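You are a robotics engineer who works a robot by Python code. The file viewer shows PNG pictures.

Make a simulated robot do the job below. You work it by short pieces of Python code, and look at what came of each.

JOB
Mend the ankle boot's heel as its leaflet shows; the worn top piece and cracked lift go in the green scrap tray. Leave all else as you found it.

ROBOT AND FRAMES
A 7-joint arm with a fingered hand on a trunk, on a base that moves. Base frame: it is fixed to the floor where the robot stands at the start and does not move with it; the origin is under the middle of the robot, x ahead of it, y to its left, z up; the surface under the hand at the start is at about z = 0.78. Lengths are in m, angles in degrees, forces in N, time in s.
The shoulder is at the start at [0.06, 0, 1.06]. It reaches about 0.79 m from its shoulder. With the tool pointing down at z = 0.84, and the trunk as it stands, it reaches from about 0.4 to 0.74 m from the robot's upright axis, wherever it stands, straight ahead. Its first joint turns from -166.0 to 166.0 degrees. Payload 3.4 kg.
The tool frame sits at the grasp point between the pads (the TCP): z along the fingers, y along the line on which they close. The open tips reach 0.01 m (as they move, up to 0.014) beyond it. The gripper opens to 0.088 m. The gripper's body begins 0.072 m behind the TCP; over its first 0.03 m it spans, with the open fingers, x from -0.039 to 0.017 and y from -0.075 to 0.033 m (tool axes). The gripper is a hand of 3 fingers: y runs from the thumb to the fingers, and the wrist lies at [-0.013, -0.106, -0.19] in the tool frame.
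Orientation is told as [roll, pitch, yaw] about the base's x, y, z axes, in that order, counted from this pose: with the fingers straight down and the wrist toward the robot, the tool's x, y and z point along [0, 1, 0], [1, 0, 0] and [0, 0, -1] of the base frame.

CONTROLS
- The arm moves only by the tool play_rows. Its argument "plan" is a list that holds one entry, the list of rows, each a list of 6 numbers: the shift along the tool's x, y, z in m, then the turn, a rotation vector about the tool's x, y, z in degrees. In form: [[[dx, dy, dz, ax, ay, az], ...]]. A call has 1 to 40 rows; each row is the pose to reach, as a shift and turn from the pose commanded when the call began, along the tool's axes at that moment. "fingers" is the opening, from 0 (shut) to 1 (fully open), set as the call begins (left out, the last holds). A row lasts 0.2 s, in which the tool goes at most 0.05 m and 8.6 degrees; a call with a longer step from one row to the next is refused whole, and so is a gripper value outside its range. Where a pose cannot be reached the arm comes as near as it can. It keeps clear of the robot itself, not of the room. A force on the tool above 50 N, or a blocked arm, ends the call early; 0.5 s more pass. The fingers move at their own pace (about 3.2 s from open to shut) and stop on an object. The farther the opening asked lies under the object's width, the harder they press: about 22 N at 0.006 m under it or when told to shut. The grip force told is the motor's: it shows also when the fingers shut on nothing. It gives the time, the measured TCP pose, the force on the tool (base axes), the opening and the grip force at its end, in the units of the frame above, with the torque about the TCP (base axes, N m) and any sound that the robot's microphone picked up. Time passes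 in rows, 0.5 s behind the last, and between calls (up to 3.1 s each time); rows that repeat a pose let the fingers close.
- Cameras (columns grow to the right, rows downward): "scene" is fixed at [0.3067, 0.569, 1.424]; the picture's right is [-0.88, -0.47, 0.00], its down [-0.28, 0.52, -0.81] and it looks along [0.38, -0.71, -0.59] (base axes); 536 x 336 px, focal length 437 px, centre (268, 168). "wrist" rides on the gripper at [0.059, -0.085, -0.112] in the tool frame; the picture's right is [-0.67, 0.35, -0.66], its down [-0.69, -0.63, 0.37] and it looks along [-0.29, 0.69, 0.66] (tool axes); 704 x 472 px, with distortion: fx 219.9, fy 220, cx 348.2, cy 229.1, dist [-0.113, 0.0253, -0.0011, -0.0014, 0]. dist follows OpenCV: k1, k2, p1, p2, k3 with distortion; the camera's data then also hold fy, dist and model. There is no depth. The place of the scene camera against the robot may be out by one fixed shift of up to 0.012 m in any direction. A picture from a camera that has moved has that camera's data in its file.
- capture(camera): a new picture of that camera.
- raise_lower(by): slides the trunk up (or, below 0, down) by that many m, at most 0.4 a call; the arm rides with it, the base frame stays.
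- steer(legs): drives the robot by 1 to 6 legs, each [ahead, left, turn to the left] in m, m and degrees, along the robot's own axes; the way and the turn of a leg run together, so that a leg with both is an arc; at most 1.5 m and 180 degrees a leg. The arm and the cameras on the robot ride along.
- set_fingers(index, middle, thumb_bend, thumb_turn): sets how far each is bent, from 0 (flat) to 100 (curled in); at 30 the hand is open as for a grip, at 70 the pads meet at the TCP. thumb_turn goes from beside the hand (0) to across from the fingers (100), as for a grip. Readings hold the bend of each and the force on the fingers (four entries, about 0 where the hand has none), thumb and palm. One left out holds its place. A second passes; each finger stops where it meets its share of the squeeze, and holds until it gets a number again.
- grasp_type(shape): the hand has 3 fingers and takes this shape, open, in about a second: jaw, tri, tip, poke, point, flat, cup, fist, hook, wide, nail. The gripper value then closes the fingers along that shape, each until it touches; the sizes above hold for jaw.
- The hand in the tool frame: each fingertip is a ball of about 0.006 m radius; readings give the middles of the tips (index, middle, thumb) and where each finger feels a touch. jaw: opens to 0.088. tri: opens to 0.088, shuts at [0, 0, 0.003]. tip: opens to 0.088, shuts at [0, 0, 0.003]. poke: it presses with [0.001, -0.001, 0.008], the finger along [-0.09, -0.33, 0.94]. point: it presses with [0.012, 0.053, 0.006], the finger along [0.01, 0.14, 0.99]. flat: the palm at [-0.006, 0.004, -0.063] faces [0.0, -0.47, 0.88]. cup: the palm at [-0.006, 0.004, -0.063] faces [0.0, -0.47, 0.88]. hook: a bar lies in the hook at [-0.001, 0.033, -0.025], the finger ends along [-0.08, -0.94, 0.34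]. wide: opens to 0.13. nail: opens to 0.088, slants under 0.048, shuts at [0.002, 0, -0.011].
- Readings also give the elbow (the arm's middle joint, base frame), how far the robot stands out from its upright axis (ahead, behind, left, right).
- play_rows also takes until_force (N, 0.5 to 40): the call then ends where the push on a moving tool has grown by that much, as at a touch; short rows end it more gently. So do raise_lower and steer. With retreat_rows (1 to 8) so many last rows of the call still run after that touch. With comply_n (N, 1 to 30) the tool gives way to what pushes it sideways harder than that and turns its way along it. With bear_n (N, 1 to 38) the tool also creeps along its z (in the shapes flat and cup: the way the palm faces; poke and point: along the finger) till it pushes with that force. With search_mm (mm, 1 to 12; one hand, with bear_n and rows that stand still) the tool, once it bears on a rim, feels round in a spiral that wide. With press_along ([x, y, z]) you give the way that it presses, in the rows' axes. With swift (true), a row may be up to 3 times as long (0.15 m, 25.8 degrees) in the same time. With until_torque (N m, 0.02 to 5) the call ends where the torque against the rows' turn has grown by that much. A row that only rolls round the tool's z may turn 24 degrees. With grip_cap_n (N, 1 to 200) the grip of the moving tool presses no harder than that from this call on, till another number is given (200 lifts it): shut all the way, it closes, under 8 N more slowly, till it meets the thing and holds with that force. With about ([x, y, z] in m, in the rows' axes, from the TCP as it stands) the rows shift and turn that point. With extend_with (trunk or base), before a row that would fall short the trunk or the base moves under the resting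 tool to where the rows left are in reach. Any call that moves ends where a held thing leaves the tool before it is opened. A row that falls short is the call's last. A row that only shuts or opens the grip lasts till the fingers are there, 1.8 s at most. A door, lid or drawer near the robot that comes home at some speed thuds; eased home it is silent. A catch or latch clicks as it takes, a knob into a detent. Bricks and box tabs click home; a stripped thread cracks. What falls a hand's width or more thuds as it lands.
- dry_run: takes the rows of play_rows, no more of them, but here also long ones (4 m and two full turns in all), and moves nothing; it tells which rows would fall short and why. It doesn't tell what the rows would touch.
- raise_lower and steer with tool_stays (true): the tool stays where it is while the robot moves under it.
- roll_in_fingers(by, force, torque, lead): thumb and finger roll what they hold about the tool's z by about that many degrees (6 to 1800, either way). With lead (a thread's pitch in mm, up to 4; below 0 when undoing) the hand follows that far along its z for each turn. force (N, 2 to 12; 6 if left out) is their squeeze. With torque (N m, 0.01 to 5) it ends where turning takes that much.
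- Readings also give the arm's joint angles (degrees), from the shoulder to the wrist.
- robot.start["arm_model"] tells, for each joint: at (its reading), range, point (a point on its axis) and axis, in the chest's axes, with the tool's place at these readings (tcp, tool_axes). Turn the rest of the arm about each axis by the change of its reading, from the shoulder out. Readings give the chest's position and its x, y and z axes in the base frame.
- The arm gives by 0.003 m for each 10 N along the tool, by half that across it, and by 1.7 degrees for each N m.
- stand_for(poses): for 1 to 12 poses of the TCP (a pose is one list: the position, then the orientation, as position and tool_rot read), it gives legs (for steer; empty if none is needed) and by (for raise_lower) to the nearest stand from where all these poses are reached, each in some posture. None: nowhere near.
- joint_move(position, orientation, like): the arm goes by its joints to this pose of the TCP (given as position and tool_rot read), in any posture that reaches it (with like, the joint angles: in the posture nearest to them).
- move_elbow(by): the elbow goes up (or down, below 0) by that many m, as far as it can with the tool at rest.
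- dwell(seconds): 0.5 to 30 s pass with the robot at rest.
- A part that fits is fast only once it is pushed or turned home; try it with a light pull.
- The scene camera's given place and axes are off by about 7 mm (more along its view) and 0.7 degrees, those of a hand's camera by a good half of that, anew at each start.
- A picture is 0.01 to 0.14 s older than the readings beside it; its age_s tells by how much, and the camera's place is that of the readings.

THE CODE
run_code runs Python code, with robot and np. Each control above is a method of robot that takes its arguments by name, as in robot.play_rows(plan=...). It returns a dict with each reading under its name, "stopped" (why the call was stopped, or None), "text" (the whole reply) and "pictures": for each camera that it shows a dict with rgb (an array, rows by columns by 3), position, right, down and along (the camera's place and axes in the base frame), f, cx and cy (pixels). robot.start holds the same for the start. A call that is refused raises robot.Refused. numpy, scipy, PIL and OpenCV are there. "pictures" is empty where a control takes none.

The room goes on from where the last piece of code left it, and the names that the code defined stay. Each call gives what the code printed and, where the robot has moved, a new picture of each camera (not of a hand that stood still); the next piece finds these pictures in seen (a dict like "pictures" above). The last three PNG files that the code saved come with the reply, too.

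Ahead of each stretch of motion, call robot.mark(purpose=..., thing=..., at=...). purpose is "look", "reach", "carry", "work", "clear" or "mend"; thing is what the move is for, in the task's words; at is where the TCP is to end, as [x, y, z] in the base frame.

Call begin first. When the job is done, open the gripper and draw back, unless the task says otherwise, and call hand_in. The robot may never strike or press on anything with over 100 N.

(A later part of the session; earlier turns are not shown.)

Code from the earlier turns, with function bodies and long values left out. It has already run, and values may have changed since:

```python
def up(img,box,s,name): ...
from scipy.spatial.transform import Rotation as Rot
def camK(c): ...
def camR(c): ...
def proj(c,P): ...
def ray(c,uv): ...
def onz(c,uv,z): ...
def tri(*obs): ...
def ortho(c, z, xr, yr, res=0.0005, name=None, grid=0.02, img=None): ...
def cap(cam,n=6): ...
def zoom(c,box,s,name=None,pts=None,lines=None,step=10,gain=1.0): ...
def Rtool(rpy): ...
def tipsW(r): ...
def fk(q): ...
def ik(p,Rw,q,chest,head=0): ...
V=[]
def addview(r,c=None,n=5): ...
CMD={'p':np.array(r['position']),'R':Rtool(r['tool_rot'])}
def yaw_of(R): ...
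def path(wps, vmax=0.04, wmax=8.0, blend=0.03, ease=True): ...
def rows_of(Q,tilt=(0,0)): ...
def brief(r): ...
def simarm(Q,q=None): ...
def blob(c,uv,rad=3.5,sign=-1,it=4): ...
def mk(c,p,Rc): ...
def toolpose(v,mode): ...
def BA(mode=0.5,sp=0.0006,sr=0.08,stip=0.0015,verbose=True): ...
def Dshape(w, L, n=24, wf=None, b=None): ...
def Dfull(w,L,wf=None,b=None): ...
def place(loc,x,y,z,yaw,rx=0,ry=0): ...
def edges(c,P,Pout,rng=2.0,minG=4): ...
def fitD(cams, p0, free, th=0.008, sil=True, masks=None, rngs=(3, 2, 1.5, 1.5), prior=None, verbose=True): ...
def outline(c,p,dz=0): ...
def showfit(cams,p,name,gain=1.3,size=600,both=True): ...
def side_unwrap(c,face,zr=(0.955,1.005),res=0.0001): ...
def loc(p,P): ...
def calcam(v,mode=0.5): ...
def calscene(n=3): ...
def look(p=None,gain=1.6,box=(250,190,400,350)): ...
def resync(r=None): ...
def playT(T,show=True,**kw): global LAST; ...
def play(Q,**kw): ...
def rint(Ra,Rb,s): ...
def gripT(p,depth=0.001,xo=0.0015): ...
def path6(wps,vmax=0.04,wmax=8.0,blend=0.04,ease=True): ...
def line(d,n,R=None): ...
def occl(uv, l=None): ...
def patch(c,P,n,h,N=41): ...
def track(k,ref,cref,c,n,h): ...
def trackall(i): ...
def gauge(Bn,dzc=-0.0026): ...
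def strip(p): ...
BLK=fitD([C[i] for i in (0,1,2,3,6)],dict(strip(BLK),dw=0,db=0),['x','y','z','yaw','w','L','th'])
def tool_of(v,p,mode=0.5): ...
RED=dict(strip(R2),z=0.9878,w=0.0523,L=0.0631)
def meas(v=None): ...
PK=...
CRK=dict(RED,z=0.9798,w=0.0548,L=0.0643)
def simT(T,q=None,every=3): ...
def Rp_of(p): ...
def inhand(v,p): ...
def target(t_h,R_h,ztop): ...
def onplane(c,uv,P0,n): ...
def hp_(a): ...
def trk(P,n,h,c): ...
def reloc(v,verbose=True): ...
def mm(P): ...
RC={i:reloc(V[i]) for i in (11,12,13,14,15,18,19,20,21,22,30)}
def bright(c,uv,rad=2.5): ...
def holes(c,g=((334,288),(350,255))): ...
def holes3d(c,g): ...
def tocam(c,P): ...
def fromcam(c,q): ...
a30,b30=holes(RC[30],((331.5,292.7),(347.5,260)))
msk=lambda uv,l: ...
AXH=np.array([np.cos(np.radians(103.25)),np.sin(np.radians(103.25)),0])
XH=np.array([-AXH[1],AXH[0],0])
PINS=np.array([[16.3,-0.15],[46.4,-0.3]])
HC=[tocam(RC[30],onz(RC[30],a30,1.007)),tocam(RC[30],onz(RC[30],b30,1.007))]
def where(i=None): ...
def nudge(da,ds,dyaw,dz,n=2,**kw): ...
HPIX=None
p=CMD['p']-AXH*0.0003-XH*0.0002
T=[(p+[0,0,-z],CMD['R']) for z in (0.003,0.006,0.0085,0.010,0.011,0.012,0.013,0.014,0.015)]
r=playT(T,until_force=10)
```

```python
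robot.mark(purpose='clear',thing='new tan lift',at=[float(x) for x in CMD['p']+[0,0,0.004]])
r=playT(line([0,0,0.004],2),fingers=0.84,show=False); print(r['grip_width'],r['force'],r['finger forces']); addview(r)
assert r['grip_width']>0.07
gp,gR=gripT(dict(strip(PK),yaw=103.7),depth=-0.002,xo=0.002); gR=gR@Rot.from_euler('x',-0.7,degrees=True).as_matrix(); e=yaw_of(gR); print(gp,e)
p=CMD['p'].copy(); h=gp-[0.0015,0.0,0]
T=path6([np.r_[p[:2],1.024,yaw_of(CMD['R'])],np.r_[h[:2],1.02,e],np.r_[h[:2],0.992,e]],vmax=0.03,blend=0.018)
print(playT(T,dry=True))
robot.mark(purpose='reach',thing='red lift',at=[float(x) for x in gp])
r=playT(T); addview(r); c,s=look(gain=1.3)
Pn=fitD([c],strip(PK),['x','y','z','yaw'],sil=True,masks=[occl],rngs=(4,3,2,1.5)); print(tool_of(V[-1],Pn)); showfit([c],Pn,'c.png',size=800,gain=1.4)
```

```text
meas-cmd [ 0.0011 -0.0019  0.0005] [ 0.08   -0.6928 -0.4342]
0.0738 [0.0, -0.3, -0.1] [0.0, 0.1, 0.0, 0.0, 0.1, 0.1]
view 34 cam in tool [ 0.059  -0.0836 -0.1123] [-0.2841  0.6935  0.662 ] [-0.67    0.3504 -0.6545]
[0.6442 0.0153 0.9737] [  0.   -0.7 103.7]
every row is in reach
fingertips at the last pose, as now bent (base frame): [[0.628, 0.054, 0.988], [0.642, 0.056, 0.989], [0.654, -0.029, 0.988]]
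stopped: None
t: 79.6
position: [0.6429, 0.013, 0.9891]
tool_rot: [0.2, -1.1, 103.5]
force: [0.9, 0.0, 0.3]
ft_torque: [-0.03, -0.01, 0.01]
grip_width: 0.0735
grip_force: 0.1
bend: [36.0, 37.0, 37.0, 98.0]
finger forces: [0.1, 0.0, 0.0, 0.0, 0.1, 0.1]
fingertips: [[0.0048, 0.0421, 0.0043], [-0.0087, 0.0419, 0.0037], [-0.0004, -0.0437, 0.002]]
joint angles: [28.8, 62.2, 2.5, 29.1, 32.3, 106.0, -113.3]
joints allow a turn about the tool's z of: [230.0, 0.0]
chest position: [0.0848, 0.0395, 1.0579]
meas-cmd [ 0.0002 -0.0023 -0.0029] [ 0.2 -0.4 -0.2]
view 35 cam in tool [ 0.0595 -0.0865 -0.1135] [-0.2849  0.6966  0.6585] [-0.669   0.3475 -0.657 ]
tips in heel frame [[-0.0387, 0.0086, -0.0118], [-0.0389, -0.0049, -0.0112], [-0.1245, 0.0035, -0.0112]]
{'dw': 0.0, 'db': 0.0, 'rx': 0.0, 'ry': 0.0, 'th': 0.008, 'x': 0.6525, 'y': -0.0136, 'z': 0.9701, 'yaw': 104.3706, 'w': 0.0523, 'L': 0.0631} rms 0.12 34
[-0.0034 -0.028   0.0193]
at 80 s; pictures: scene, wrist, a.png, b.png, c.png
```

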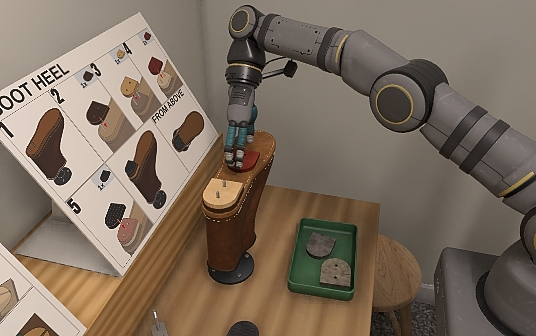

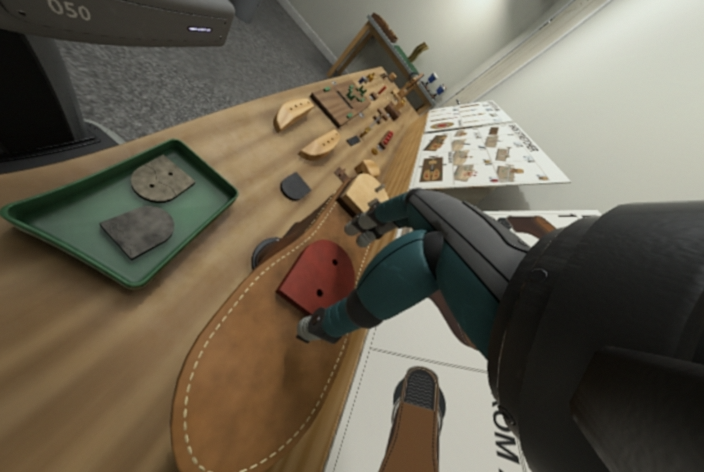

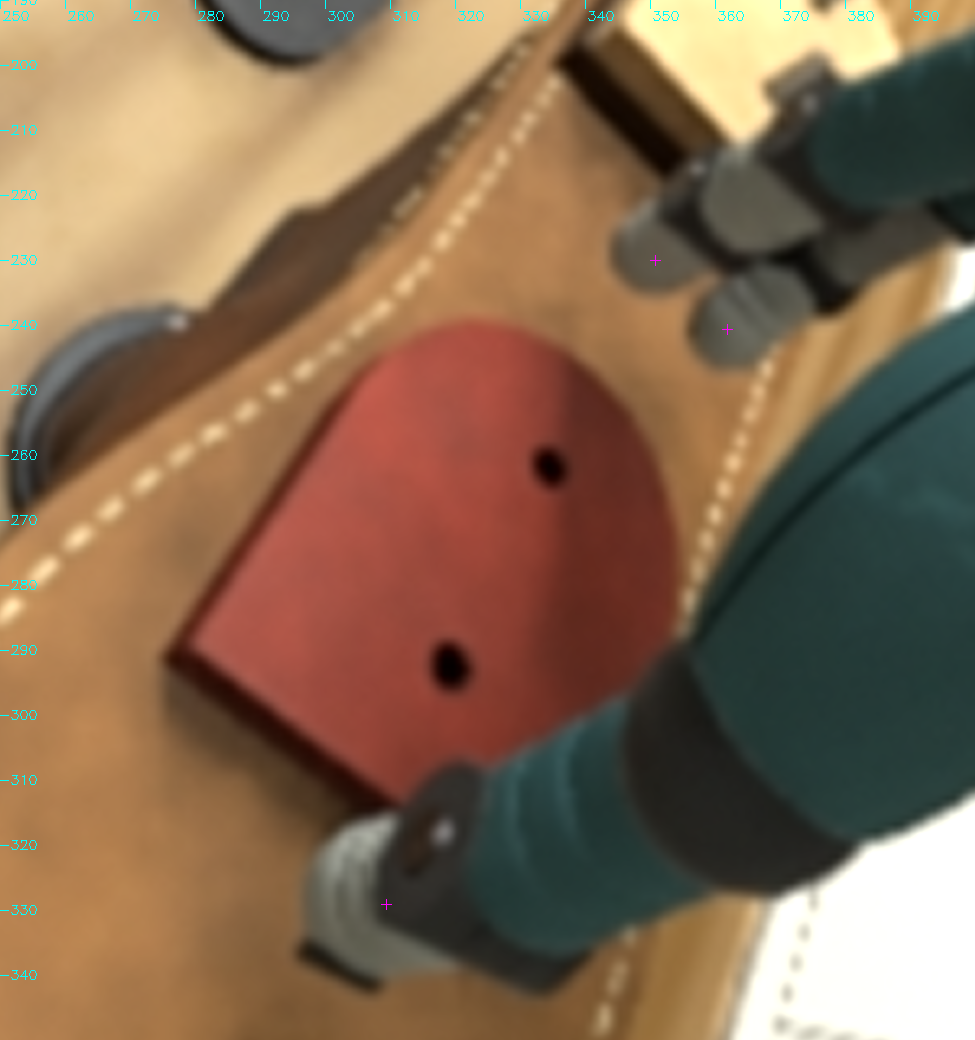

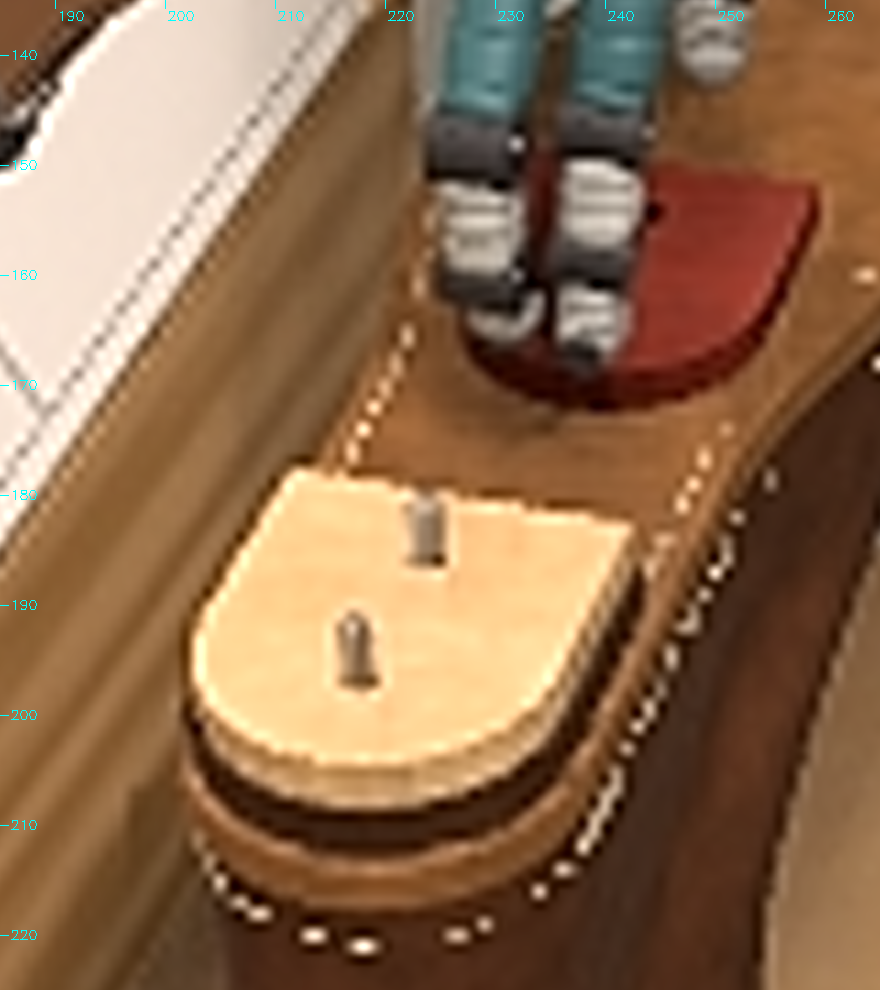

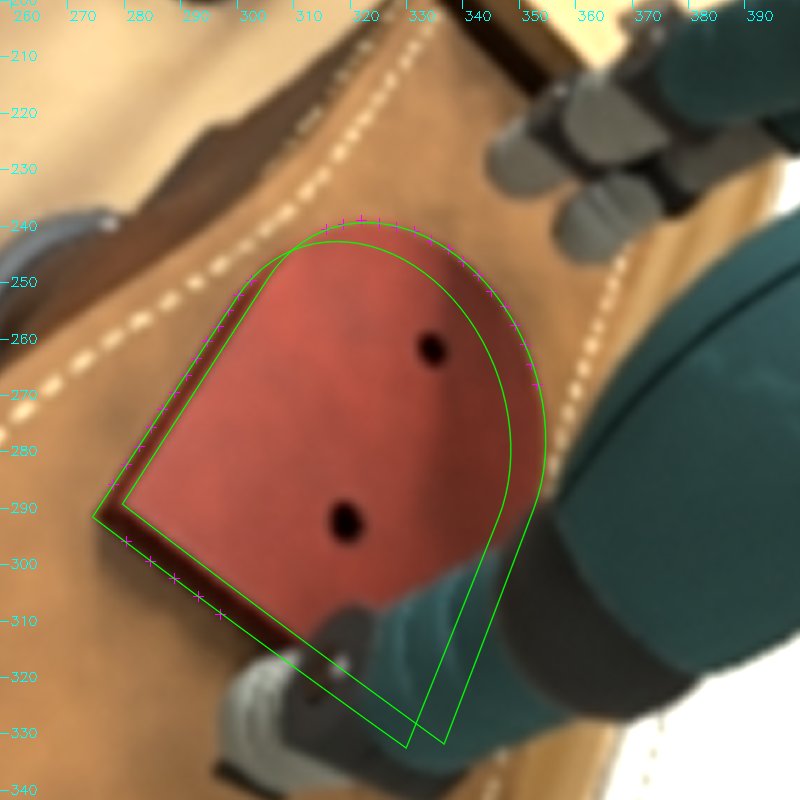

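```python
p=CMD['p'].copy(); sh=AXH*0.0028-XH*0.001; Rt=Rot.from_euler('z',0.7,degrees=True).as_matrix()@CMD['R']
T=[(p+sh*0.7+[0,0,-0.002],Rt)]+[(p+sh+[0,0,-z],Rt) for z in (0.006,0.010,0.013,0.015,0.0165,0.018,0.019)]
r=playT(T,until_force=8); addview(r); c=calcam(V[-1])
Pn=fitD([c],strip(Pn),['x','y','z','yaw'],sil=True,masks=[occl],rngs=(3,2,1.5)); print(tool_of(V[-1],Pn))
```

```text
stopped: None
t: 81.5
position: [0.6434, 0.0165, 0.9744]
tool_rot: [0.2, -1.1, 104.1]
force: [0.4, 0.3, 2.6]
ft_torque: [-0.11, -0.04, 0.02]
grip_width: 0.0735
grip_force: 0.1
bend: [36.0, 37.0, 37.0, 98.0]
finger forces: [0.0, 0.0, 0.0, 0.0, 3.0, 0.0]
fingertips: [[0.0048, 0.0421, 0.0043], [-0.0087, 0.0419, 0.0037], [-0.0004, -0.0437, 0.002]]
touch: [-, -, [0.002, -0.048, 0.0081]]
joint angles: [28.4, 61.4, 2.5, 33.6, 31.8, 102.9, -115.5]
joints allow a turn about the tool's z of: [230.0, 0.0]
chest position: [0.0846, 0.0396, 1.058]
meas-cmd [ 0.0004 -0.0017  0.0014] [ 0.2 -0.4 -0.3]
view 36 cam in tool [ 0.0597 -0.0846 -0.1128] [-0.2864  0.6946  0.6599] [-0.671   0.346  -0.6556]
{'dw': 0.0, 'db': 0.0, 'rx': 0.0, 'ry': 0.0, 'th': 0.008, 'x': 0.6527, 'y': -0.0141, 'z': 0.9717, 'yaw': 104.2352, 'w': 0.0523, 'L': 0.0631} rms 0.32 24
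[-0.0019 -0.0322  0.0026]
at 82 s; pictures: scene, wrist
```

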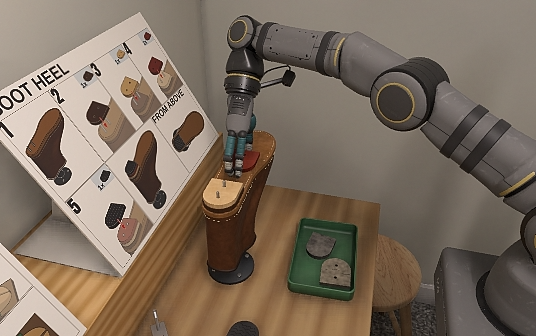

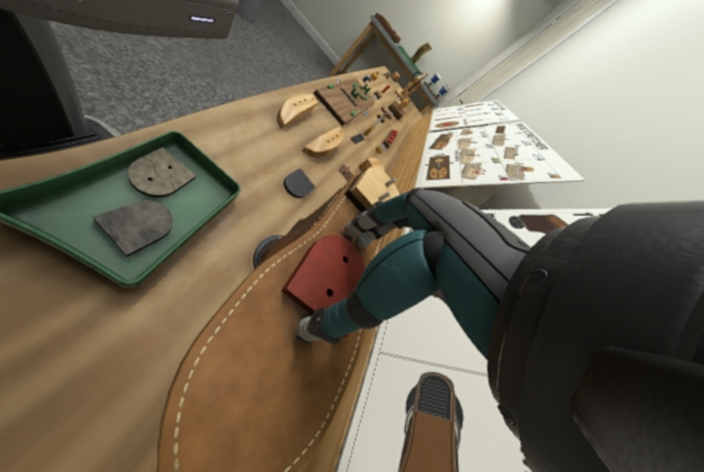

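```python
Rt=CMD['R']@Rot.from_euler('x',0.5,degrees=True).as_matrix(); p=CMD['p']+[0,0,-0.0012]
r=playT([(p,Rt)]*4,fingers=0.58,grip_cap_n=11); addview(r); I_RED_SOLE=len(V)-1; c=calcam(V[-1])
Pn=fitD([c],strip(Pn),['x','y','z','yaw'],sil=True,masks=[occl],rngs=(3,2,1.5)); print(tool_of(V[-1],Pn))
assert r['grip_force']>8 and r['grip_width']>0.054
robot.mark(purpose='carry',thing='red lift',at=[0.618,0.123,1.008])
r=playT([(p+[0,0,z],Rt) for z in (0.003,0.006,0.011,0.017)]); addview(r)
h0=holes(V[I_RED_SOLE],((330,292),(346,260))); h1=holes(V[-1],h0); print(h0,h1)
zoom(V[-1],(260,200,400,350),6,'a.png',gain=1.5,pts=h0)
```

```text
stopped: None
t: 82.9
position: [0.6444, 0.0164, 0.9736]
tool_rot: [-0.2, -0.5, 104.1]
force: [0.8, -0.8, 7.1]
mean force: [0.35, -0.59, 7.33]
ft_torque: [-0.04, -0.02, 0.02]
grip_width: 0.0574
grip_force: 11.6
bend: [45.0, 45.0, 43.0, 99.0]
finger forces: [8.3, 4.2, 0.0, 0.0, 13.3, 0.0]
fingertips: [[0.0056, 0.0335, 0.0041], [-0.0089, 0.0336, 0.0032], [0.0, -0.0374, 0.0035]]
touch: [[0.0047, 0.0317, 0.0051], [-0.0073, 0.0309, 0.0054], [0.0008, -0.0355, 0.0046]]
joint angles: [28.2, 60.5, 2.3, 34.8, 31.4, 102.1, -115.9]
joints allow a turn about the tool's z of: [230.0, 0.0]
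chest position: [0.0842, 0.0395, 1.0579]
meas-cmd [ 0.0014 -0.0018  0.0018] [-0.2 -0.3 -0.3]
view 37 cam in tool [ 0.061  -0.0849 -0.1136] [-0.2842  0.6951  0.6604] [-0.6702  0.3486 -0.6552]
{'dw': 0.0, 'db': 0.0, 'rx': 0.0, 'ry': 0.0, 'th': 0.008, 'x': 0.6536, 'y': -0.0137, 'z': 0.9708, 'yaw': 104.9689, 'w': 0.0523, 'L': 0.0631} rms 0.17 24
[-0.0026 -0.0317  0.0034]
stopped: None
t: 84.3
position: [0.6422, 0.0157, 0.988]
tool_rot: [0.0, -0.7, 104.1]
force: [-0.3, -0.7, 0.5]
ft_torque: [0.0, -0.02, -0.02]
grip_width: 0.0566
grip_force: 11.0
bend: [46.0, 45.0, 43.0, 99.0]
finger forces: [7.5, 2.8, 0.0, 0.1, 10.4, 0.1]
fingertips: [[0.0057, 0.0331, 0.0034], [-0.0087, 0.0323, 0.0033], [0.0, -0.0374, 0.0035]]
touch: [[0.0051, 0.0301, 0.0026], [-0.0072, 0.0297, 0.0027], [0.0002, -0.0329, 0.0034]]
joint angles: [28.3, 61.2, 2.6, 31.0, 31.6, 104.8, -114.1]
joints allow a turn about the tool's z of: [230.0, 0.0]
chest position: [0.0849, 0.0395, 1.0579]
meas-cmd [-0.0008 -0.0025 -0.0008] [-0.  -0.5 -0.3]
view 38 cam in tool [ 0.058  -0.0842 -0.1141] [-0.2842  0.6949  0.6606] [-0.6697  0.3492 -0.6554]
(array([329.726 , 292.2085]), array([345.3265, 258.6673])) (array([329.5954, 291.9194]), array([345.127 , 258.4258]))
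at 84 s; pictures: scene, wrist, a.png
```

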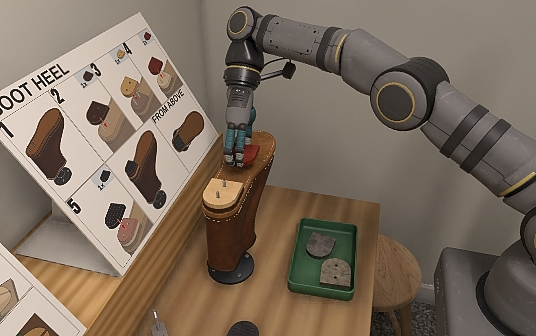

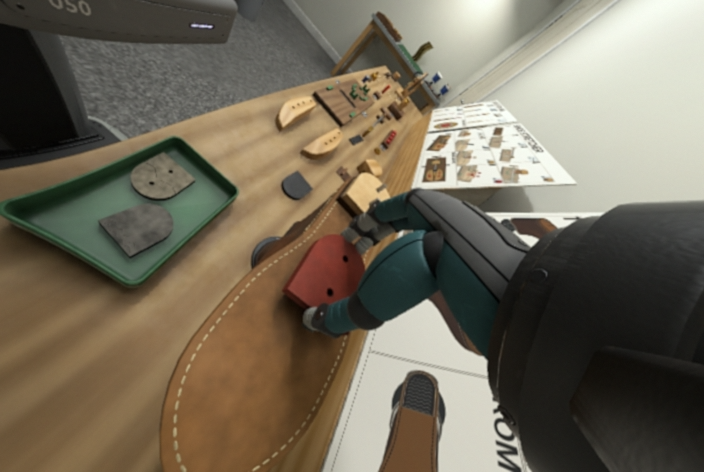

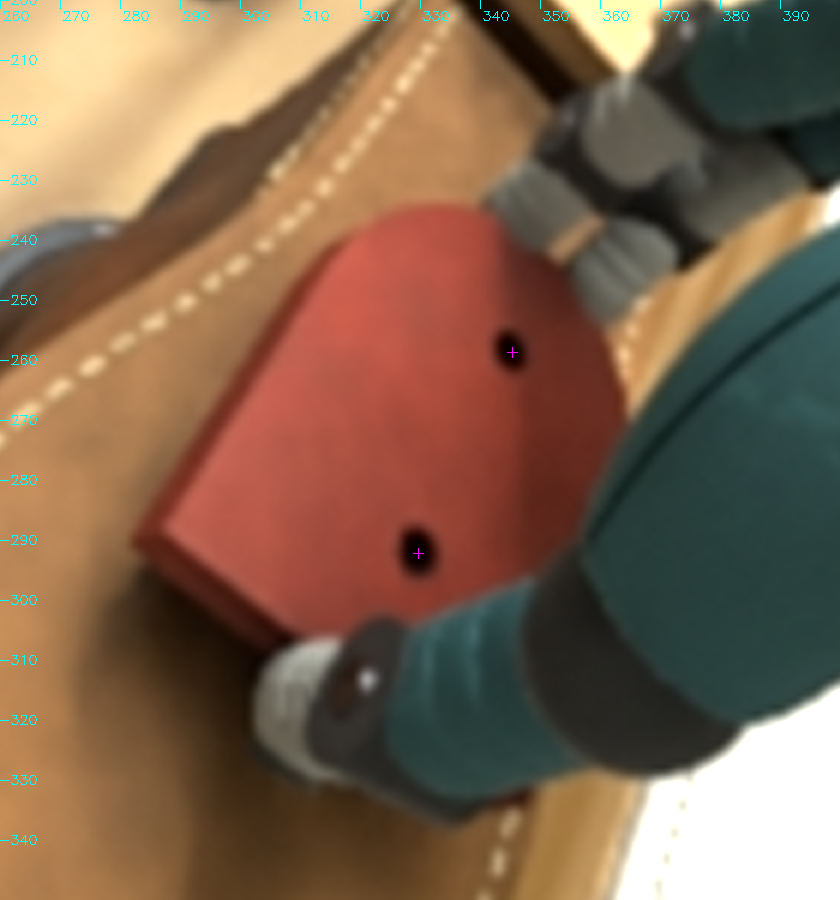

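```python
t_h,R_h=inhand(V[I_RED_SOLE],dict(Pn,yaw=104.6))
hp,hR=target(t_h,R_h,0.992+0.008+0.006); hp=hp+[0.0005,0.0018,0]; e=yaw_of(hR)+[0,0.3,0.3]; print(hp,e)
p=CMD['p'].copy()
T=path6([np.r_[p[:2]+AXH[:2]*0.01,1.024,yaw_of(CMD['R'])],np.r_[hp[:2],1.024,e],np.r_[hp,e]],vmax=0.028,blend=0.02)
robot.mark(purpose='carry',thing='red lift',at=[float(x) for x in hp])
r=playT(T); addview(r,n=8); S39=calscene(4); c=reloc(V[-1]); ha,hb=holes(c,h1); print(ha,hb)
zoom(S39,(195,155,255,215),14,'b.png',gain=1.5)
sa=blob(S39,proj(S39,onz(c,ha,1.006))[0],2.2); print(sa,[ (mm(P),e_) for P,e_ in [tri((c,ha),(S39,sa))]], holes3d(c,h1))
```

```text
[0.6184 0.1245 1.0097] [ -0.1755  -0.2475 103.0867]
stopped: None
t: 86.4
position: [0.6195, 0.1231, 1.0102]
tool_rot: [-0.3, -0.5, 102.8]
force: [-0.2, -0.4, 0.1]
ft_torque: [0.02, 0.01, 0.0]
grip_width: 0.0586
grip_force: 10.7
bend: [45.0, 45.0, 43.0, 99.0]
finger forces: [7.7, 3.3, 0.1, 0.0, 10.9, 0.0]
fingertips: [[0.0047, 0.0332, 0.0028], [-0.0086, 0.0344, 0.0035], [0.0013, -0.0353, 0.0036]]
touch: [[0.0037, 0.0308, 0.0036], [-0.0085, 0.0301, 0.0025], [0.0009, -0.0314, 0.0029]]
joint angles: [19.8, 42.5, 5.4, 59.2, 32.5, 89.3, -108.9]
joints allow a turn about the tool's z of: [90.0, -20.0]
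chest position: [0.0847, 0.0397, 1.0579]
meas-cmd [ 0.0011 -0.0014  0.0005] [-0.1245 -0.2525 -0.2867]
view 39 cam in tool [ 0.059  -0.0864 -0.1128] [-0.286   0.6958  0.6589] [-0.669   0.3472 -0.6571]
reloc n 32 med 0.05 d mm [-0.37  0.6  -0.76] deg [ 0.01 -0.06  0.03]
[328.3906 291.0038] [345.2088 258.3543]
[223.4244 172.1809] [(array([  15.35,    1.18, 1007.72]), [array([-0.9, -0.4]), array([-0.3, -0.2])])] (array([328.3906, 291.0038]), array([345.2088, 258.3543]), np.float64(1.008349283269369))
at 86 s; pictures: scene, wrist, b.png
```

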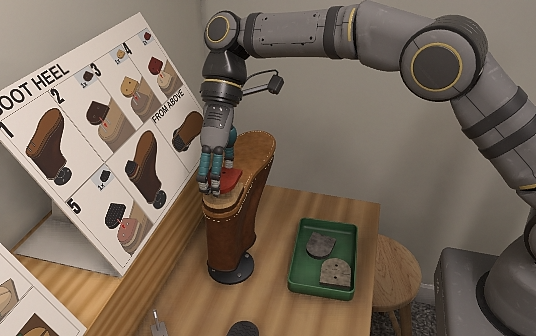

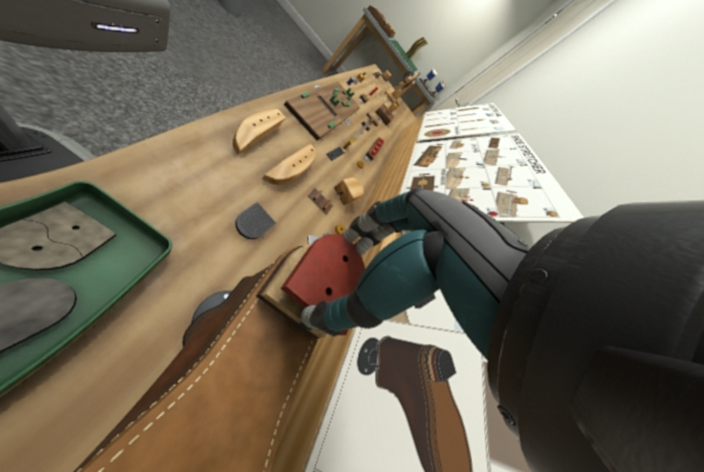

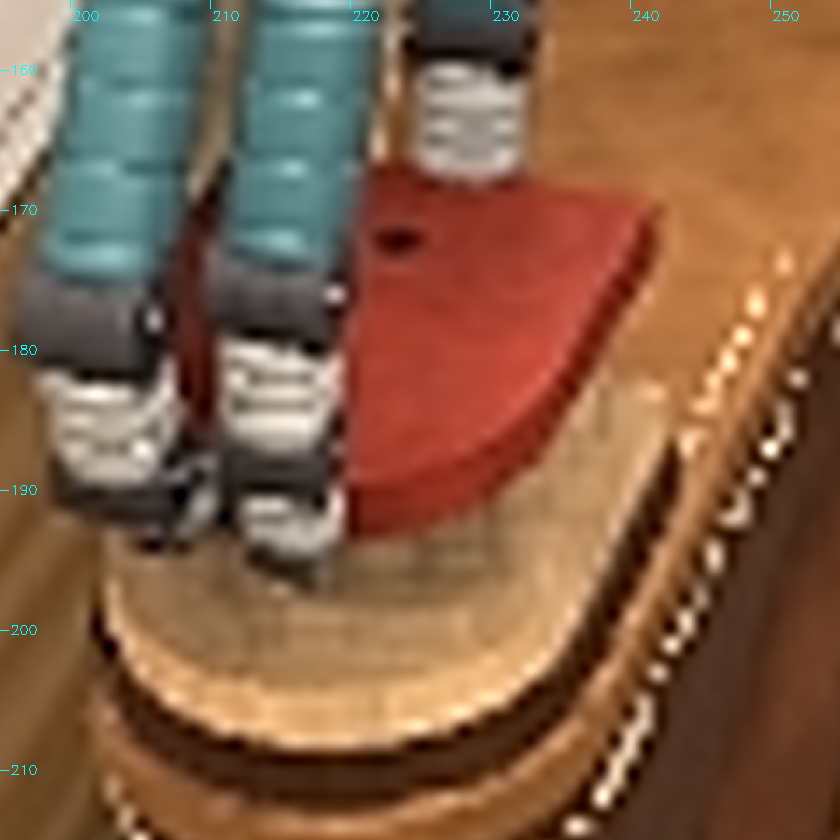

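```python
PINS=np.array([[16.4,-0.1],[46.5,-0.25]])
HC=[tocam(c,onz(c,ha,1.0077)),tocam(c,onz(c,hb,1.0077))]; HPIX=(ha,hb)
d,dy,_=where()
r=nudge(d[0],d[1],dy,-0.0045); addview(r); d,dy,c=where()
```

```text
reloc n 32 med 0.05 d mm [-0.37  0.6  -0.76] deg [ 0.01 -0.06  0.03]
holes [[15.53, 0.47, 1007.7], [45.69, -0.43, 1007.7]] need mm [ 0.84 -0.19] yaw 1.43
hole px drift [array([0.02, 0.  ]), array([-0.02, -0.01])]
stopped: None
t: 87.2
position: [0.6191, 0.1237, 1.0046]
tool_rot: [-0.2, -0.5, 104.1]
force: [-0.3, 0.5, 0.0]
ft_torque: [0.04, 0.0, 0.01]
grip_width: 0.0583
grip_force: 11.2
bend: [45.0, 45.0, 43.0, 99.0]
finger forces: [7.7, 3.5, 0.1, 0.0, 11.0, 0.1]
fingertips: [[0.0047, 0.0332, 0.0028], [-0.0097, 0.0341, 0.0027], [0.0, -0.0359, 0.004]]
touch: [[0.0037, 0.0302, 0.0028], [-0.008, 0.0297, 0.0035], [-0.0004, -0.0318, 0.0028]]
joint angles: [19.7, 43.3, 5.5, 58.8, 32.1, 89.7, -109.9]
joints allow a turn about the tool's z of: [90.0, -20.0]
chest position: [0.0848, 0.0397, 1.0579]
meas-cmd [ 0.0007 -0.0017 -0.0006] [-0.0245 -0.2525 -0.4191]
view 40 cam in tool [ 0.0596 -0.086  -0.113 ] [-0.2883  0.6933  0.6605] [-0.6696  0.3471 -0.6567]
reloc n 32 med 0.045 d mm [-0.02  0.23  0.06] deg [ 0.09 -0.11  0.02]
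holes [[15.85, 0.08, 1003.1], [46.02, -0.18, 1003.09]] need mm [ 0.51 -0.12] yaw 0.21
hole px drift [array([1.18, 0.54]), array([0.3 , 0.08])]
at 87 s; pictures: scene, wrist
```

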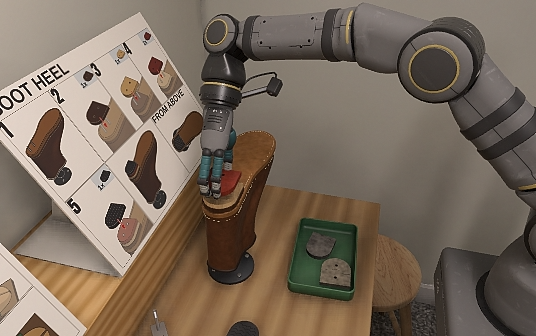

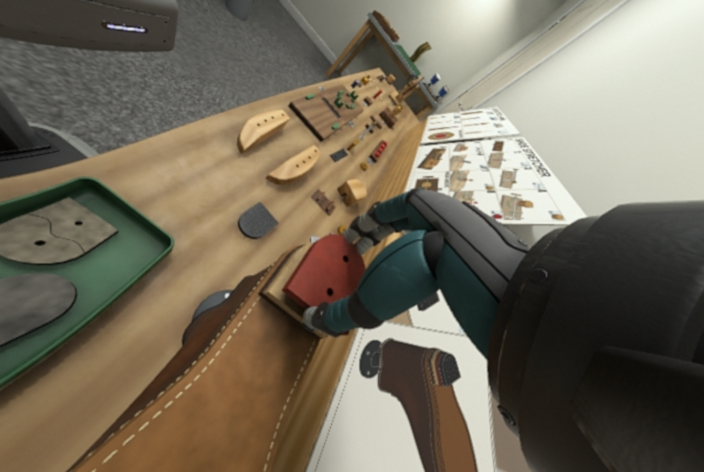

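```python
for k in range(4):
    w=cap('wrist',1); print(holes(w,HPIX))
ha,hb=holes(c,HPIX); HC=[tocam(c,onz(c,ha,1.0031)),tocam(c,onz(c,hb,1.0031))]; HPIX=(ha,hb); d,dy,c=where()
S40=calscene(3); sa=blob(S40,proj(S40,onz(c,ha,1.003))[0],2.2); print(sa,[ (mm(P),e_) for P,e_ in [tri((c,ha),(S40,sa))]])
```

```text
(array([329.5581, 291.5644]), array([345.5184, 258.4131]))
(array([329.5739, 291.566 ]), array([345.5172, 258.4095]))
(array([329.5486, 291.5214]), array([345.4847, 258.4058]))
(array([329.5568, 291.5348]), array([345.4974, 258.4017]))
reloc n 32 med 0.045 d mm [-0.02  0.23  0.06] deg [ 0.09 -0.11  0.02]
holes [[16.13, -0.87, 1003.1], [46.17, -0.43, 1003.1]] need mm [0.3  0.48] yaw -1.13
hole px drift [array([-0.01,  0.01]), array([-0.  , -0.02])]
[222.684  174.4591] [(array([  15.88,   -0.14, 1003.25]), [array([-0.8, -0.4]), array([-0.3, -0.2])])]
at 87 s; pictures: none, as the robot has not moved
```

```python
robot.mark(purpose='work',thing='red lift',at=[0.6185,0.124,0.990])
p=CMD['p']+AXH*0.0003+XH*0.00035; Rt=Rot.from_euler('z',-0.8,degrees=True).as_matrix()@CMD['R']
T=[(p+[0,0,-z],Rt) for z in (0.001,0.002,0.003,0.004,0.005,0.006,0.0075,0.009,0.011,0.013)]
r=playT(T,until_force=4); addview(r); HPIX=None; where(); look(gain=1.4)
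```

```text
stopped: None
t: 89.7
position: [0.6186, 0.1227, 0.9927]
tool_rot: [-0.4, -0.5, 103.7]
force: [-0.2, 0.0, -0.9]
ft_torque: [0.02, -0.04, 0.0]
grip_width: 0.0583
grip_force: 10.6
bend: [45.0, 45.0, 43.0, 99.0]
finger forces: [7.7, 3.5, 0.1, 0.1, 11.0, 0.0]
fingertips: [[0.0047, 0.0332, 0.0028], [-0.0097, 0.0341, 0.0027], [0.0, -0.0359, 0.004]]
touch: [[0.0043, 0.0301, 0.0031], [-0.0086, 0.0299, 0.0036], [-0.0001, -0.0312, 0.0032]]
joint angles: [18.2, 43.3, 2.9, 61.0, 33.9, 88.0, -111.6]
joints allow a turn about the tool's z of: [90.0, -30.0]
chest position: [0.0865, 0.0405, 1.0582]
meas-cmd [ 0.0007 -0.0029  0.0005] [-0.2245 -0.2525 -0.0191]
view 41 cam in tool [ 0.0581 -0.0845 -0.1122] [-0.2865  0.6925  0.6621] [-0.6704  0.3487 -0.6549]
reloc n 31 med 0.053 d mm [-0.2   1.19 -0.36] deg [ 0.05  0.03 -0.04]
holes [[16.87, -0.45, 990.12], [46.92, -0.24, 990.09]] need mm [-0.45  0.17] yaw -0.69
tips in heel frame [[0.0647, 0.0065, -0.0073], [0.0656, -0.0079, -0.0071], [-0.0044, 0.0016, -0.009]]
at 90 s; pictures: scene, wrist, a.png, b.png
```

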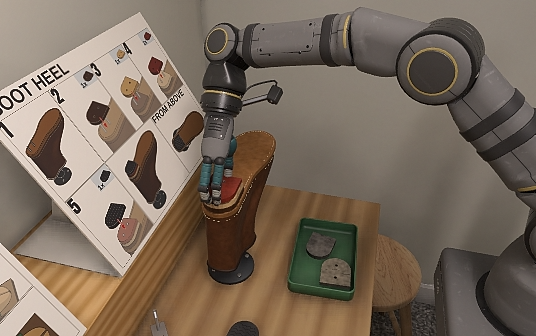

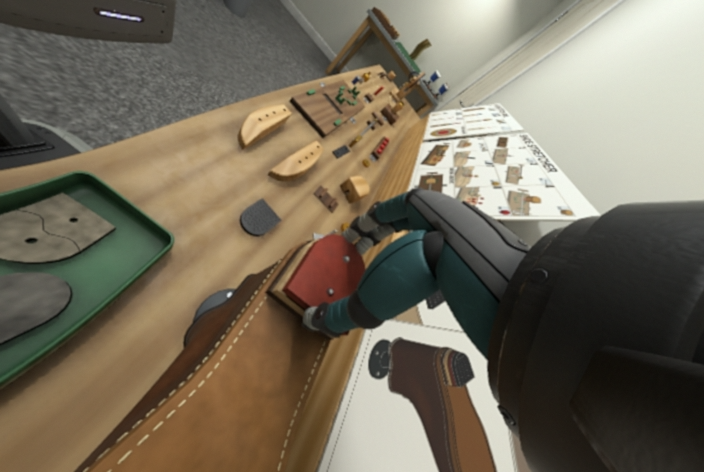

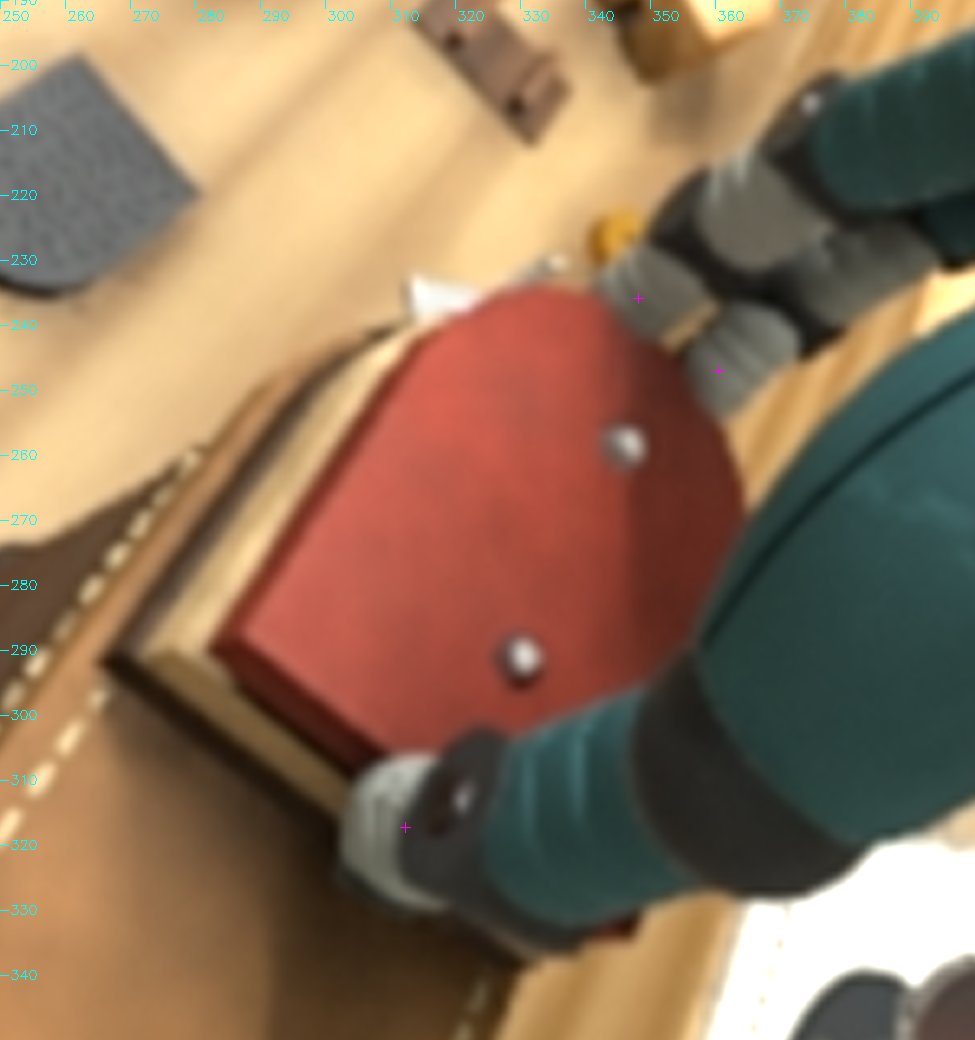

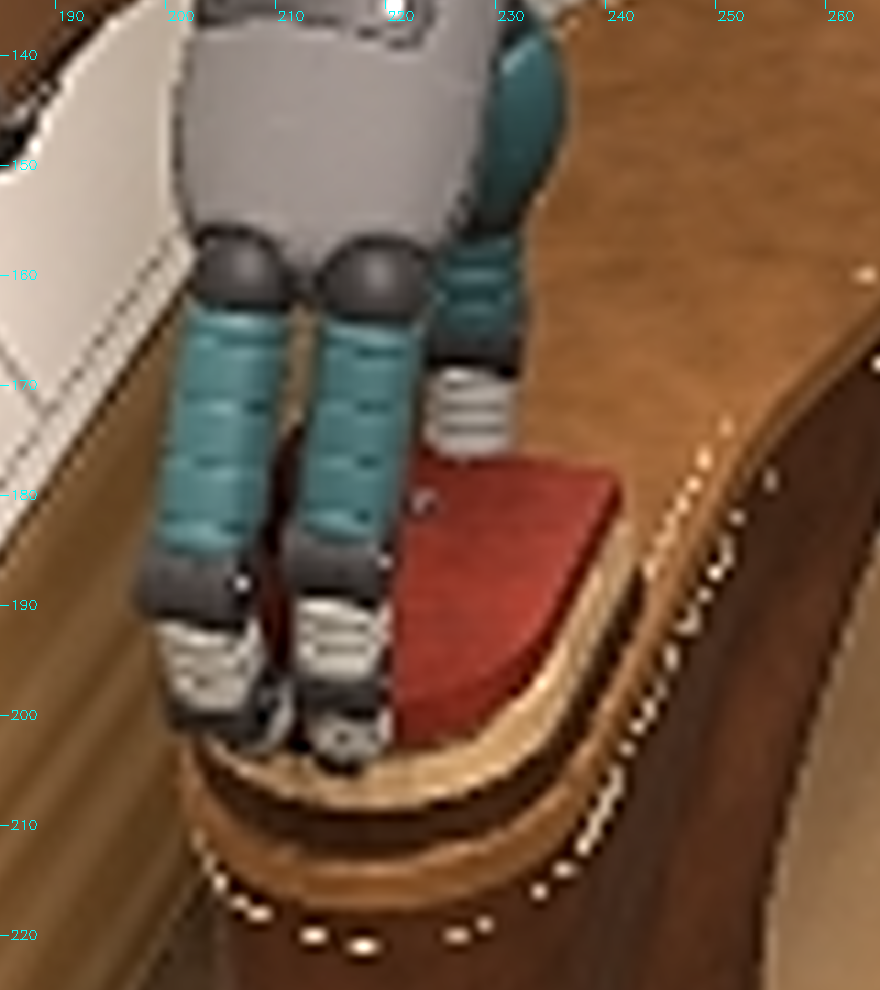

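```python
r=playT(line(-AXH*0.0002+[0,0,-0.0065],5),until_force=10); addview(r); where()
robot.mark(purpose='clear',thing='red lift',at=[float(x) for x in CMD['p']+[0,0,0.004]])
r=playT(line([0,0,0.004],2),fingers=0.83,show=False); print(r['grip_width'],r['force'],r['finger forces']); addview(r); c=reloc(V[-1])
Rr=fitD([c],RED,['x','y','z','yaw'],sil=False,masks=[occl]); print(mm([Rr['x'],Rr['y'],Rr['z']]))
Rr=fitD([RC[12]],RED,['x','y','z','yaw'],sil=False,masks=[occl]); print('before',mm([Rr['x'],Rr['y'],Rr['z']]))
BL2=fitD([calcam(V[i]) for i in (26,27,28,29)],dict(strip(BLK),th=0.009),['x','y','z','yaw','w','L','th'],rngs=(4,3,2,1.5)); showfit([calcam(V[i]) for i in (26,27)],BL2,'a.png',size=800,gain=1.6)
gp,gR=gripT(BLK,depth=-0.001,xo=0.002); p=CMD['p'].copy(); ty=-83.5
T=path6([np.r_[p[:2],1.04,0,0,100],[0.56,0.16,1.05,20],[0.515,0.21,1.0,-62],[gp[0],gp[1],0.88,0,-0.4,ty],[gp[0],gp[1],0.812,0,-0.4,ty]],blend=0.05)
print(len(T),playT(T,dry=True)); simT(T)
```

```text
stopped: None
t: 91.0
position: [0.6184, 0.1242, 0.9901]
tool_rot: [-0.5, -0.5, 103.7]
force: [0.0, -0.2, 8.3]
ft_torque: [0.01, 0.0, -0.02]
grip_width: 0.0578
grip_force: 10.6
bend: [45.0, 45.0, 43.0, 99.0]
finger forces: [7.7, 3.5, 0.1, 0.0, 11.1, 0.0]
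fingertips: [[0.0047, 0.0332, 0.0028], [-0.0097, 0.0341, 0.0027], [0.0, -0.0359, 0.004]]
touch: [[0.0039, 0.0294, 0.0033], [-0.0077, 0.0305, 0.0032], [0.0007, -0.0324, 0.0027]]
joint angles: [18.2, 43.4, 2.9, 61.4, 33.9, 87.4, -111.9]
joints allow a turn about the tool's z of: [90.0, -30.0]
chest position: [0.086, 0.0403, 1.0583]
meas-cmd [ 0.0004 -0.0012  0.0044] [-0.3245 -0.2525 -0.0191]
view 42 cam in tool [ 0.0595 -0.0843 -0.112 ] [-0.2842  0.6937  0.6618] [-0.6705  0.3496 -0.6544]
reloc n 31 med 0.053 d mm [ 0.36 -0.21 -0.78] deg [ 0.11 -0.05 -0.05]
holes [[17.15, -0.22, 987.14], [47.2, 0.02, 987.15]] need mm [-0.73 -0.08] yaw -0.74
meas-cmd [ 0.0013 -0.002  -0.0005] [-0.2245 -0.2525 -0.0191]
0.0727 [-1.2, 0.0, 0.3] [0.1, 0.0, 0.0, 0.1, 0.0, 0.0]
view 43 cam in tool [ 0.0607 -0.0847 -0.1136] [-0.2853  0.6933  0.6618] [-0.6712  0.3483 -0.6544]
reloc n 31 med 0.045 d mm [-0.05  0.08 -0.3 ] deg [ 0.04 -0.01 -0.04]
{'dw': 0.0, 'db': 0.0, 'rx': 0.0, 'ry': 0.0, 'th': 0.008, 'x': 0.6259, 'y': 0.0919, 'z': 0.9881, 'yaw': 102.1248, 'w': 0.0523, 'L': 0.0631} rms 0.53 24
[ -0.18   1.63 988.07]
{'dw': 0.0, 'db': 0.0, 'rx': 0.0, 'ry': 0.0, 'th': 0.008, 'x': 0.6276, 'y': 0.0936, 'z': 0.9872, 'yaw': 103.0741, 'w': 0.0523, 'L': 0.0631} rms 0.31 22
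before [  1.18  -0.45 987.17]
{'dw': 0.0, 'db': 0.0, 'rx': 0.0, 'ry': 0.0, 'th': 0.0086, 'x': 0.5218, 'y': 0.257, 'z': 0.7874, 'yaw': -83.4215, 'w': 0.0499, 'L': 0.0618} rms 0.51 223
28 would fall short: row 25, 26, 27, 28 (row 25: joint 6, 7 at its end (1 is at the shoulder); short by 0.005 m and 47.0 degrees; another posture of the arm reaches the last pose; with extend_with the robot looks for a place from which the rows are in reach)
fingertips at the last pose, as now bent (base frame): [[0.538, 0.186, 0.81], [0.523, 0.185, 0.81], [0.523, 0.271, 0.811]]
[0.618 0.125 1.002] 103 [  18.   42.    3.   62.   34.   88. -110.] 0.0 dq 2 elb [0.34 0.04 1.23] wr [0.654 0.024 1.191]
[0.606 0.133 1.039] 84 [ 17.  28.   0.  76.  38.  77. -96.] 0.0 dq 7 elb [0.3  0.04 1.27] wr [0.607 0.026 1.229]
[0.589 0.143 1.045] 60 [ 13.  14.  -2.  95.  39.  58. -79.] 0.0 dq 7 elb [0.24 0.05 1.3 ] wr [0.547 0.045 1.235]
[0.572 0.154 1.045] 36 [  7.   3.  -1. 108.  30.  40. -50.] 0.0 dq 12 elb [0.19 0.06 1.32] wr [0.494 0.081 1.235]
[0.557 0.166 1.04 ] 12 [  5.  -3.   6. 116.  -2.  30.   3.] 0.0 dq 20 elb [0.17 0.06 1.32] wr [0.456 0.131 1.23 ]
[0.543 0.179 1.03 ] -12 [  4.  -2.  15. 117. -34.  39.  58.] 0.0 dq 16 elb [0.17 0.07 1.32] wr [0.436 0.189 1.22 ]
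[0.53  0.194 1.014] -36 [ -2.   5.  19. 112. -44.  57.  92.] 0.0 dq 10 elb [0.2  0.08 1.31] wr [0.436 0.245 1.204]
[0.52  0.209 0.985] -59 [ -8.  17.  19. 104. -44.  73. 117.] 0.0 dq 8 elb [0.24 0.1  1.3 ] wr [0.455 0.294 1.174]
[0.526 0.225 0.889] -81 [-14.  37.  15.  92. -41.  78. 140.] 0.0 dq 8 elb [0.31 0.14 1.25] wr [0.496 0.329 1.079]
[0.527 0.227 0.812] -84 [-15.  49.  13.  89. -43.  72. 147.] 0.0 dq 2 elb [0.33 0.16 1.2 ] wr [0.503 0.333 1.001]
at 92 s; pictures: scene, wrist, a.png
```

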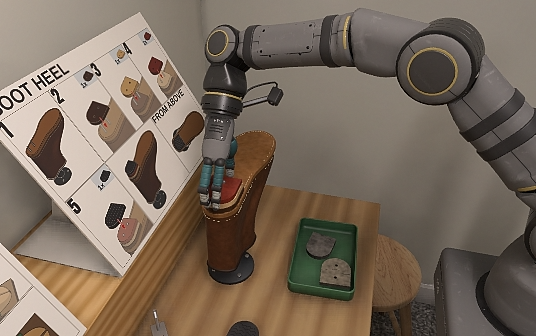

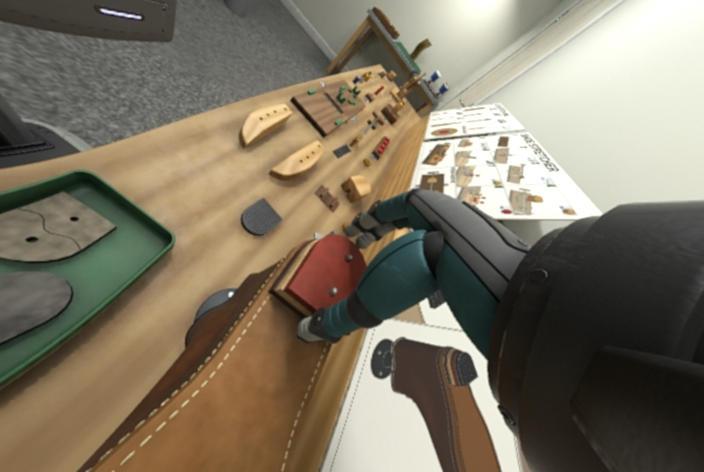

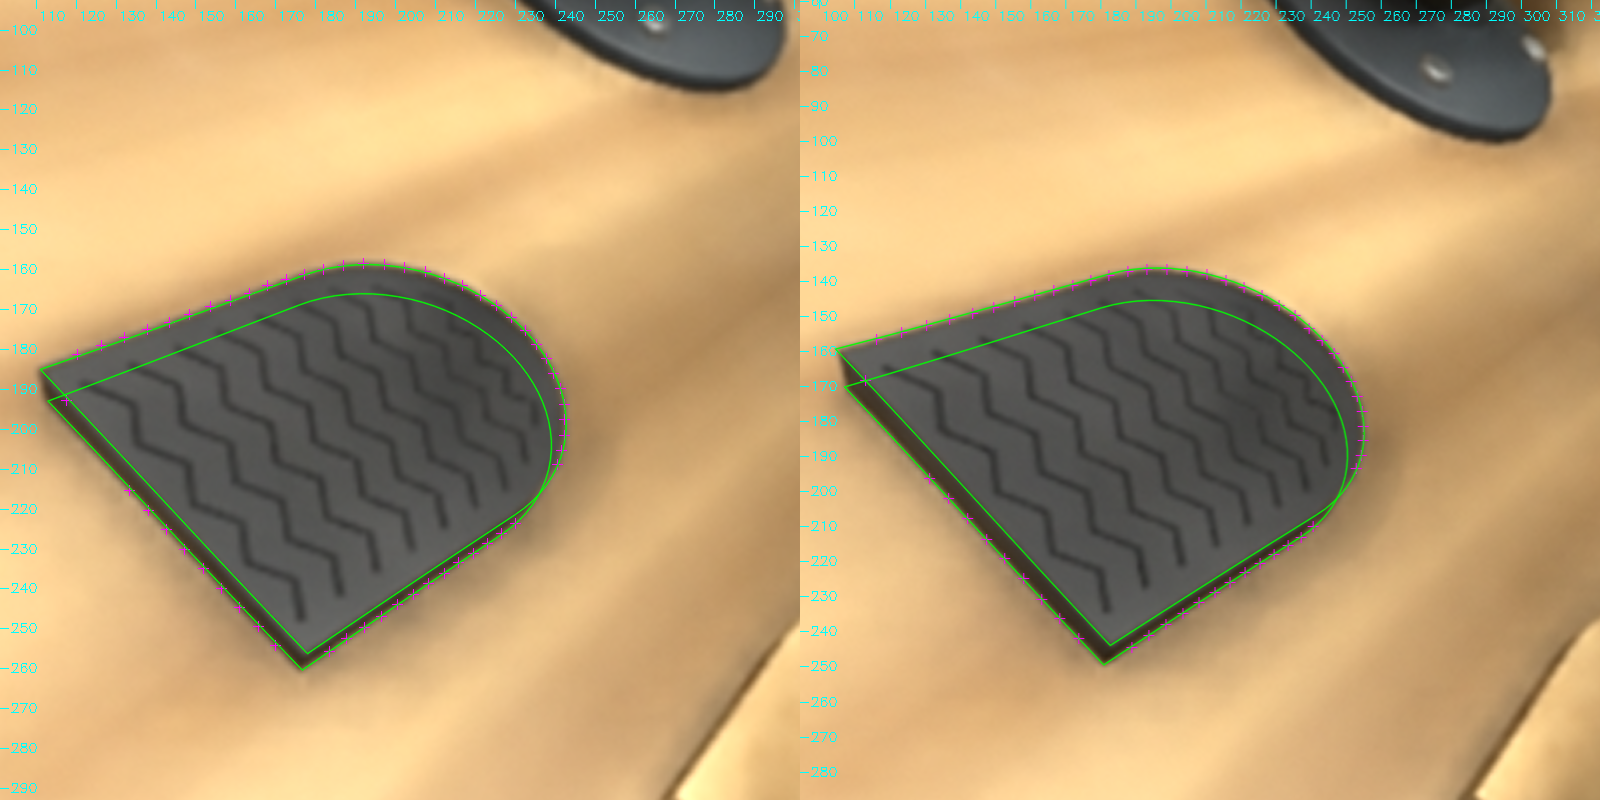

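```python
end=[[gp[0],gp[1],0.88,0,-0.4,ty],[gp[0],gp[1],0.812,0,-0.4,ty]]
cands={
'a':([np.r_[p[:2],1.04,0,0,100],[0.53,0.14,1.045,20],[0.48,0.18,1.0,-55]],8),
'b':([np.r_[p[:2],1.045,0,0,100],[0.57,0.16,1.07,20],[0.53,0.21,1.03,-70]],8),
'c':([np.r_[p[:2],1.04,0,0,100],[0.56,0.16,1.05,20],[0.515,0.21,1.0,-62]],6.5),
'd':([np.r_[p[:2],1.035,0,0,100],[0.53,0.09,1.04,20],[0.48,0.14,0.98,-60]],8),
'e':([np.r_[p[:2],1.04,0,0,100],[0.58,0.17,1.05,10],[0.527,0.226,1.03,-83]],8)}
TT={}
for k,(w,wm) in cands.items():
    TT[k]=path6(w+end,blend=0.05,wmax=wm); print(k,len(TT[k]),playT(TT[k],dry=True).split('\n')[0])
```

```text
a 28 would fall short: row 25, 26, 27, 28 (row 25: joint 6, 7 at its end (1 is at the shoulder); short by 0.005 m and 45.0 degrees; another posture of the arm reaches the last pose; with extend_with the robot looks for a place from which the rows are in reach)
b 30 would fall short: row 26, 27, 28, 29, 30 (row 26: joint 6, 7 at its end (1 is at the shoulder); short by 0.006 m and 55.0 degrees; another posture of the arm reaches the last pose; with extend_with the robot looks for a place from which the rows are in reach)
c 33 would fall short: row 30, 31, 32, 33 (row 30: joint 6, 7 at its end (1 is at the shoulder); short by 0.005 m and 47.0 degrees; another posture of the arm reaches the last pose; with extend_with the robot looks for a place from which the rows are in reach)
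d 28 would fall short: row 25, 26, 27, 28 (row 25: joint 6, 7 at its end (1 is at the shoulder); short by 0.005 m and 45.0 degrees; another posture of the arm reaches the last pose; with extend_with the robot looks for a place from which the rows are in reach)
e 31 would fall short: row 25, 26, 27, 28, 29, 30, 31 (row 25: joint 6 at its end (1 is at the shoulder); short by 0.007 m and 97.0 degrees; another posture of the arm reaches the last pose; with extend_with the robot looks for a place from which the rows are in reach)
at 92 s; pictures: scene, wrist
```

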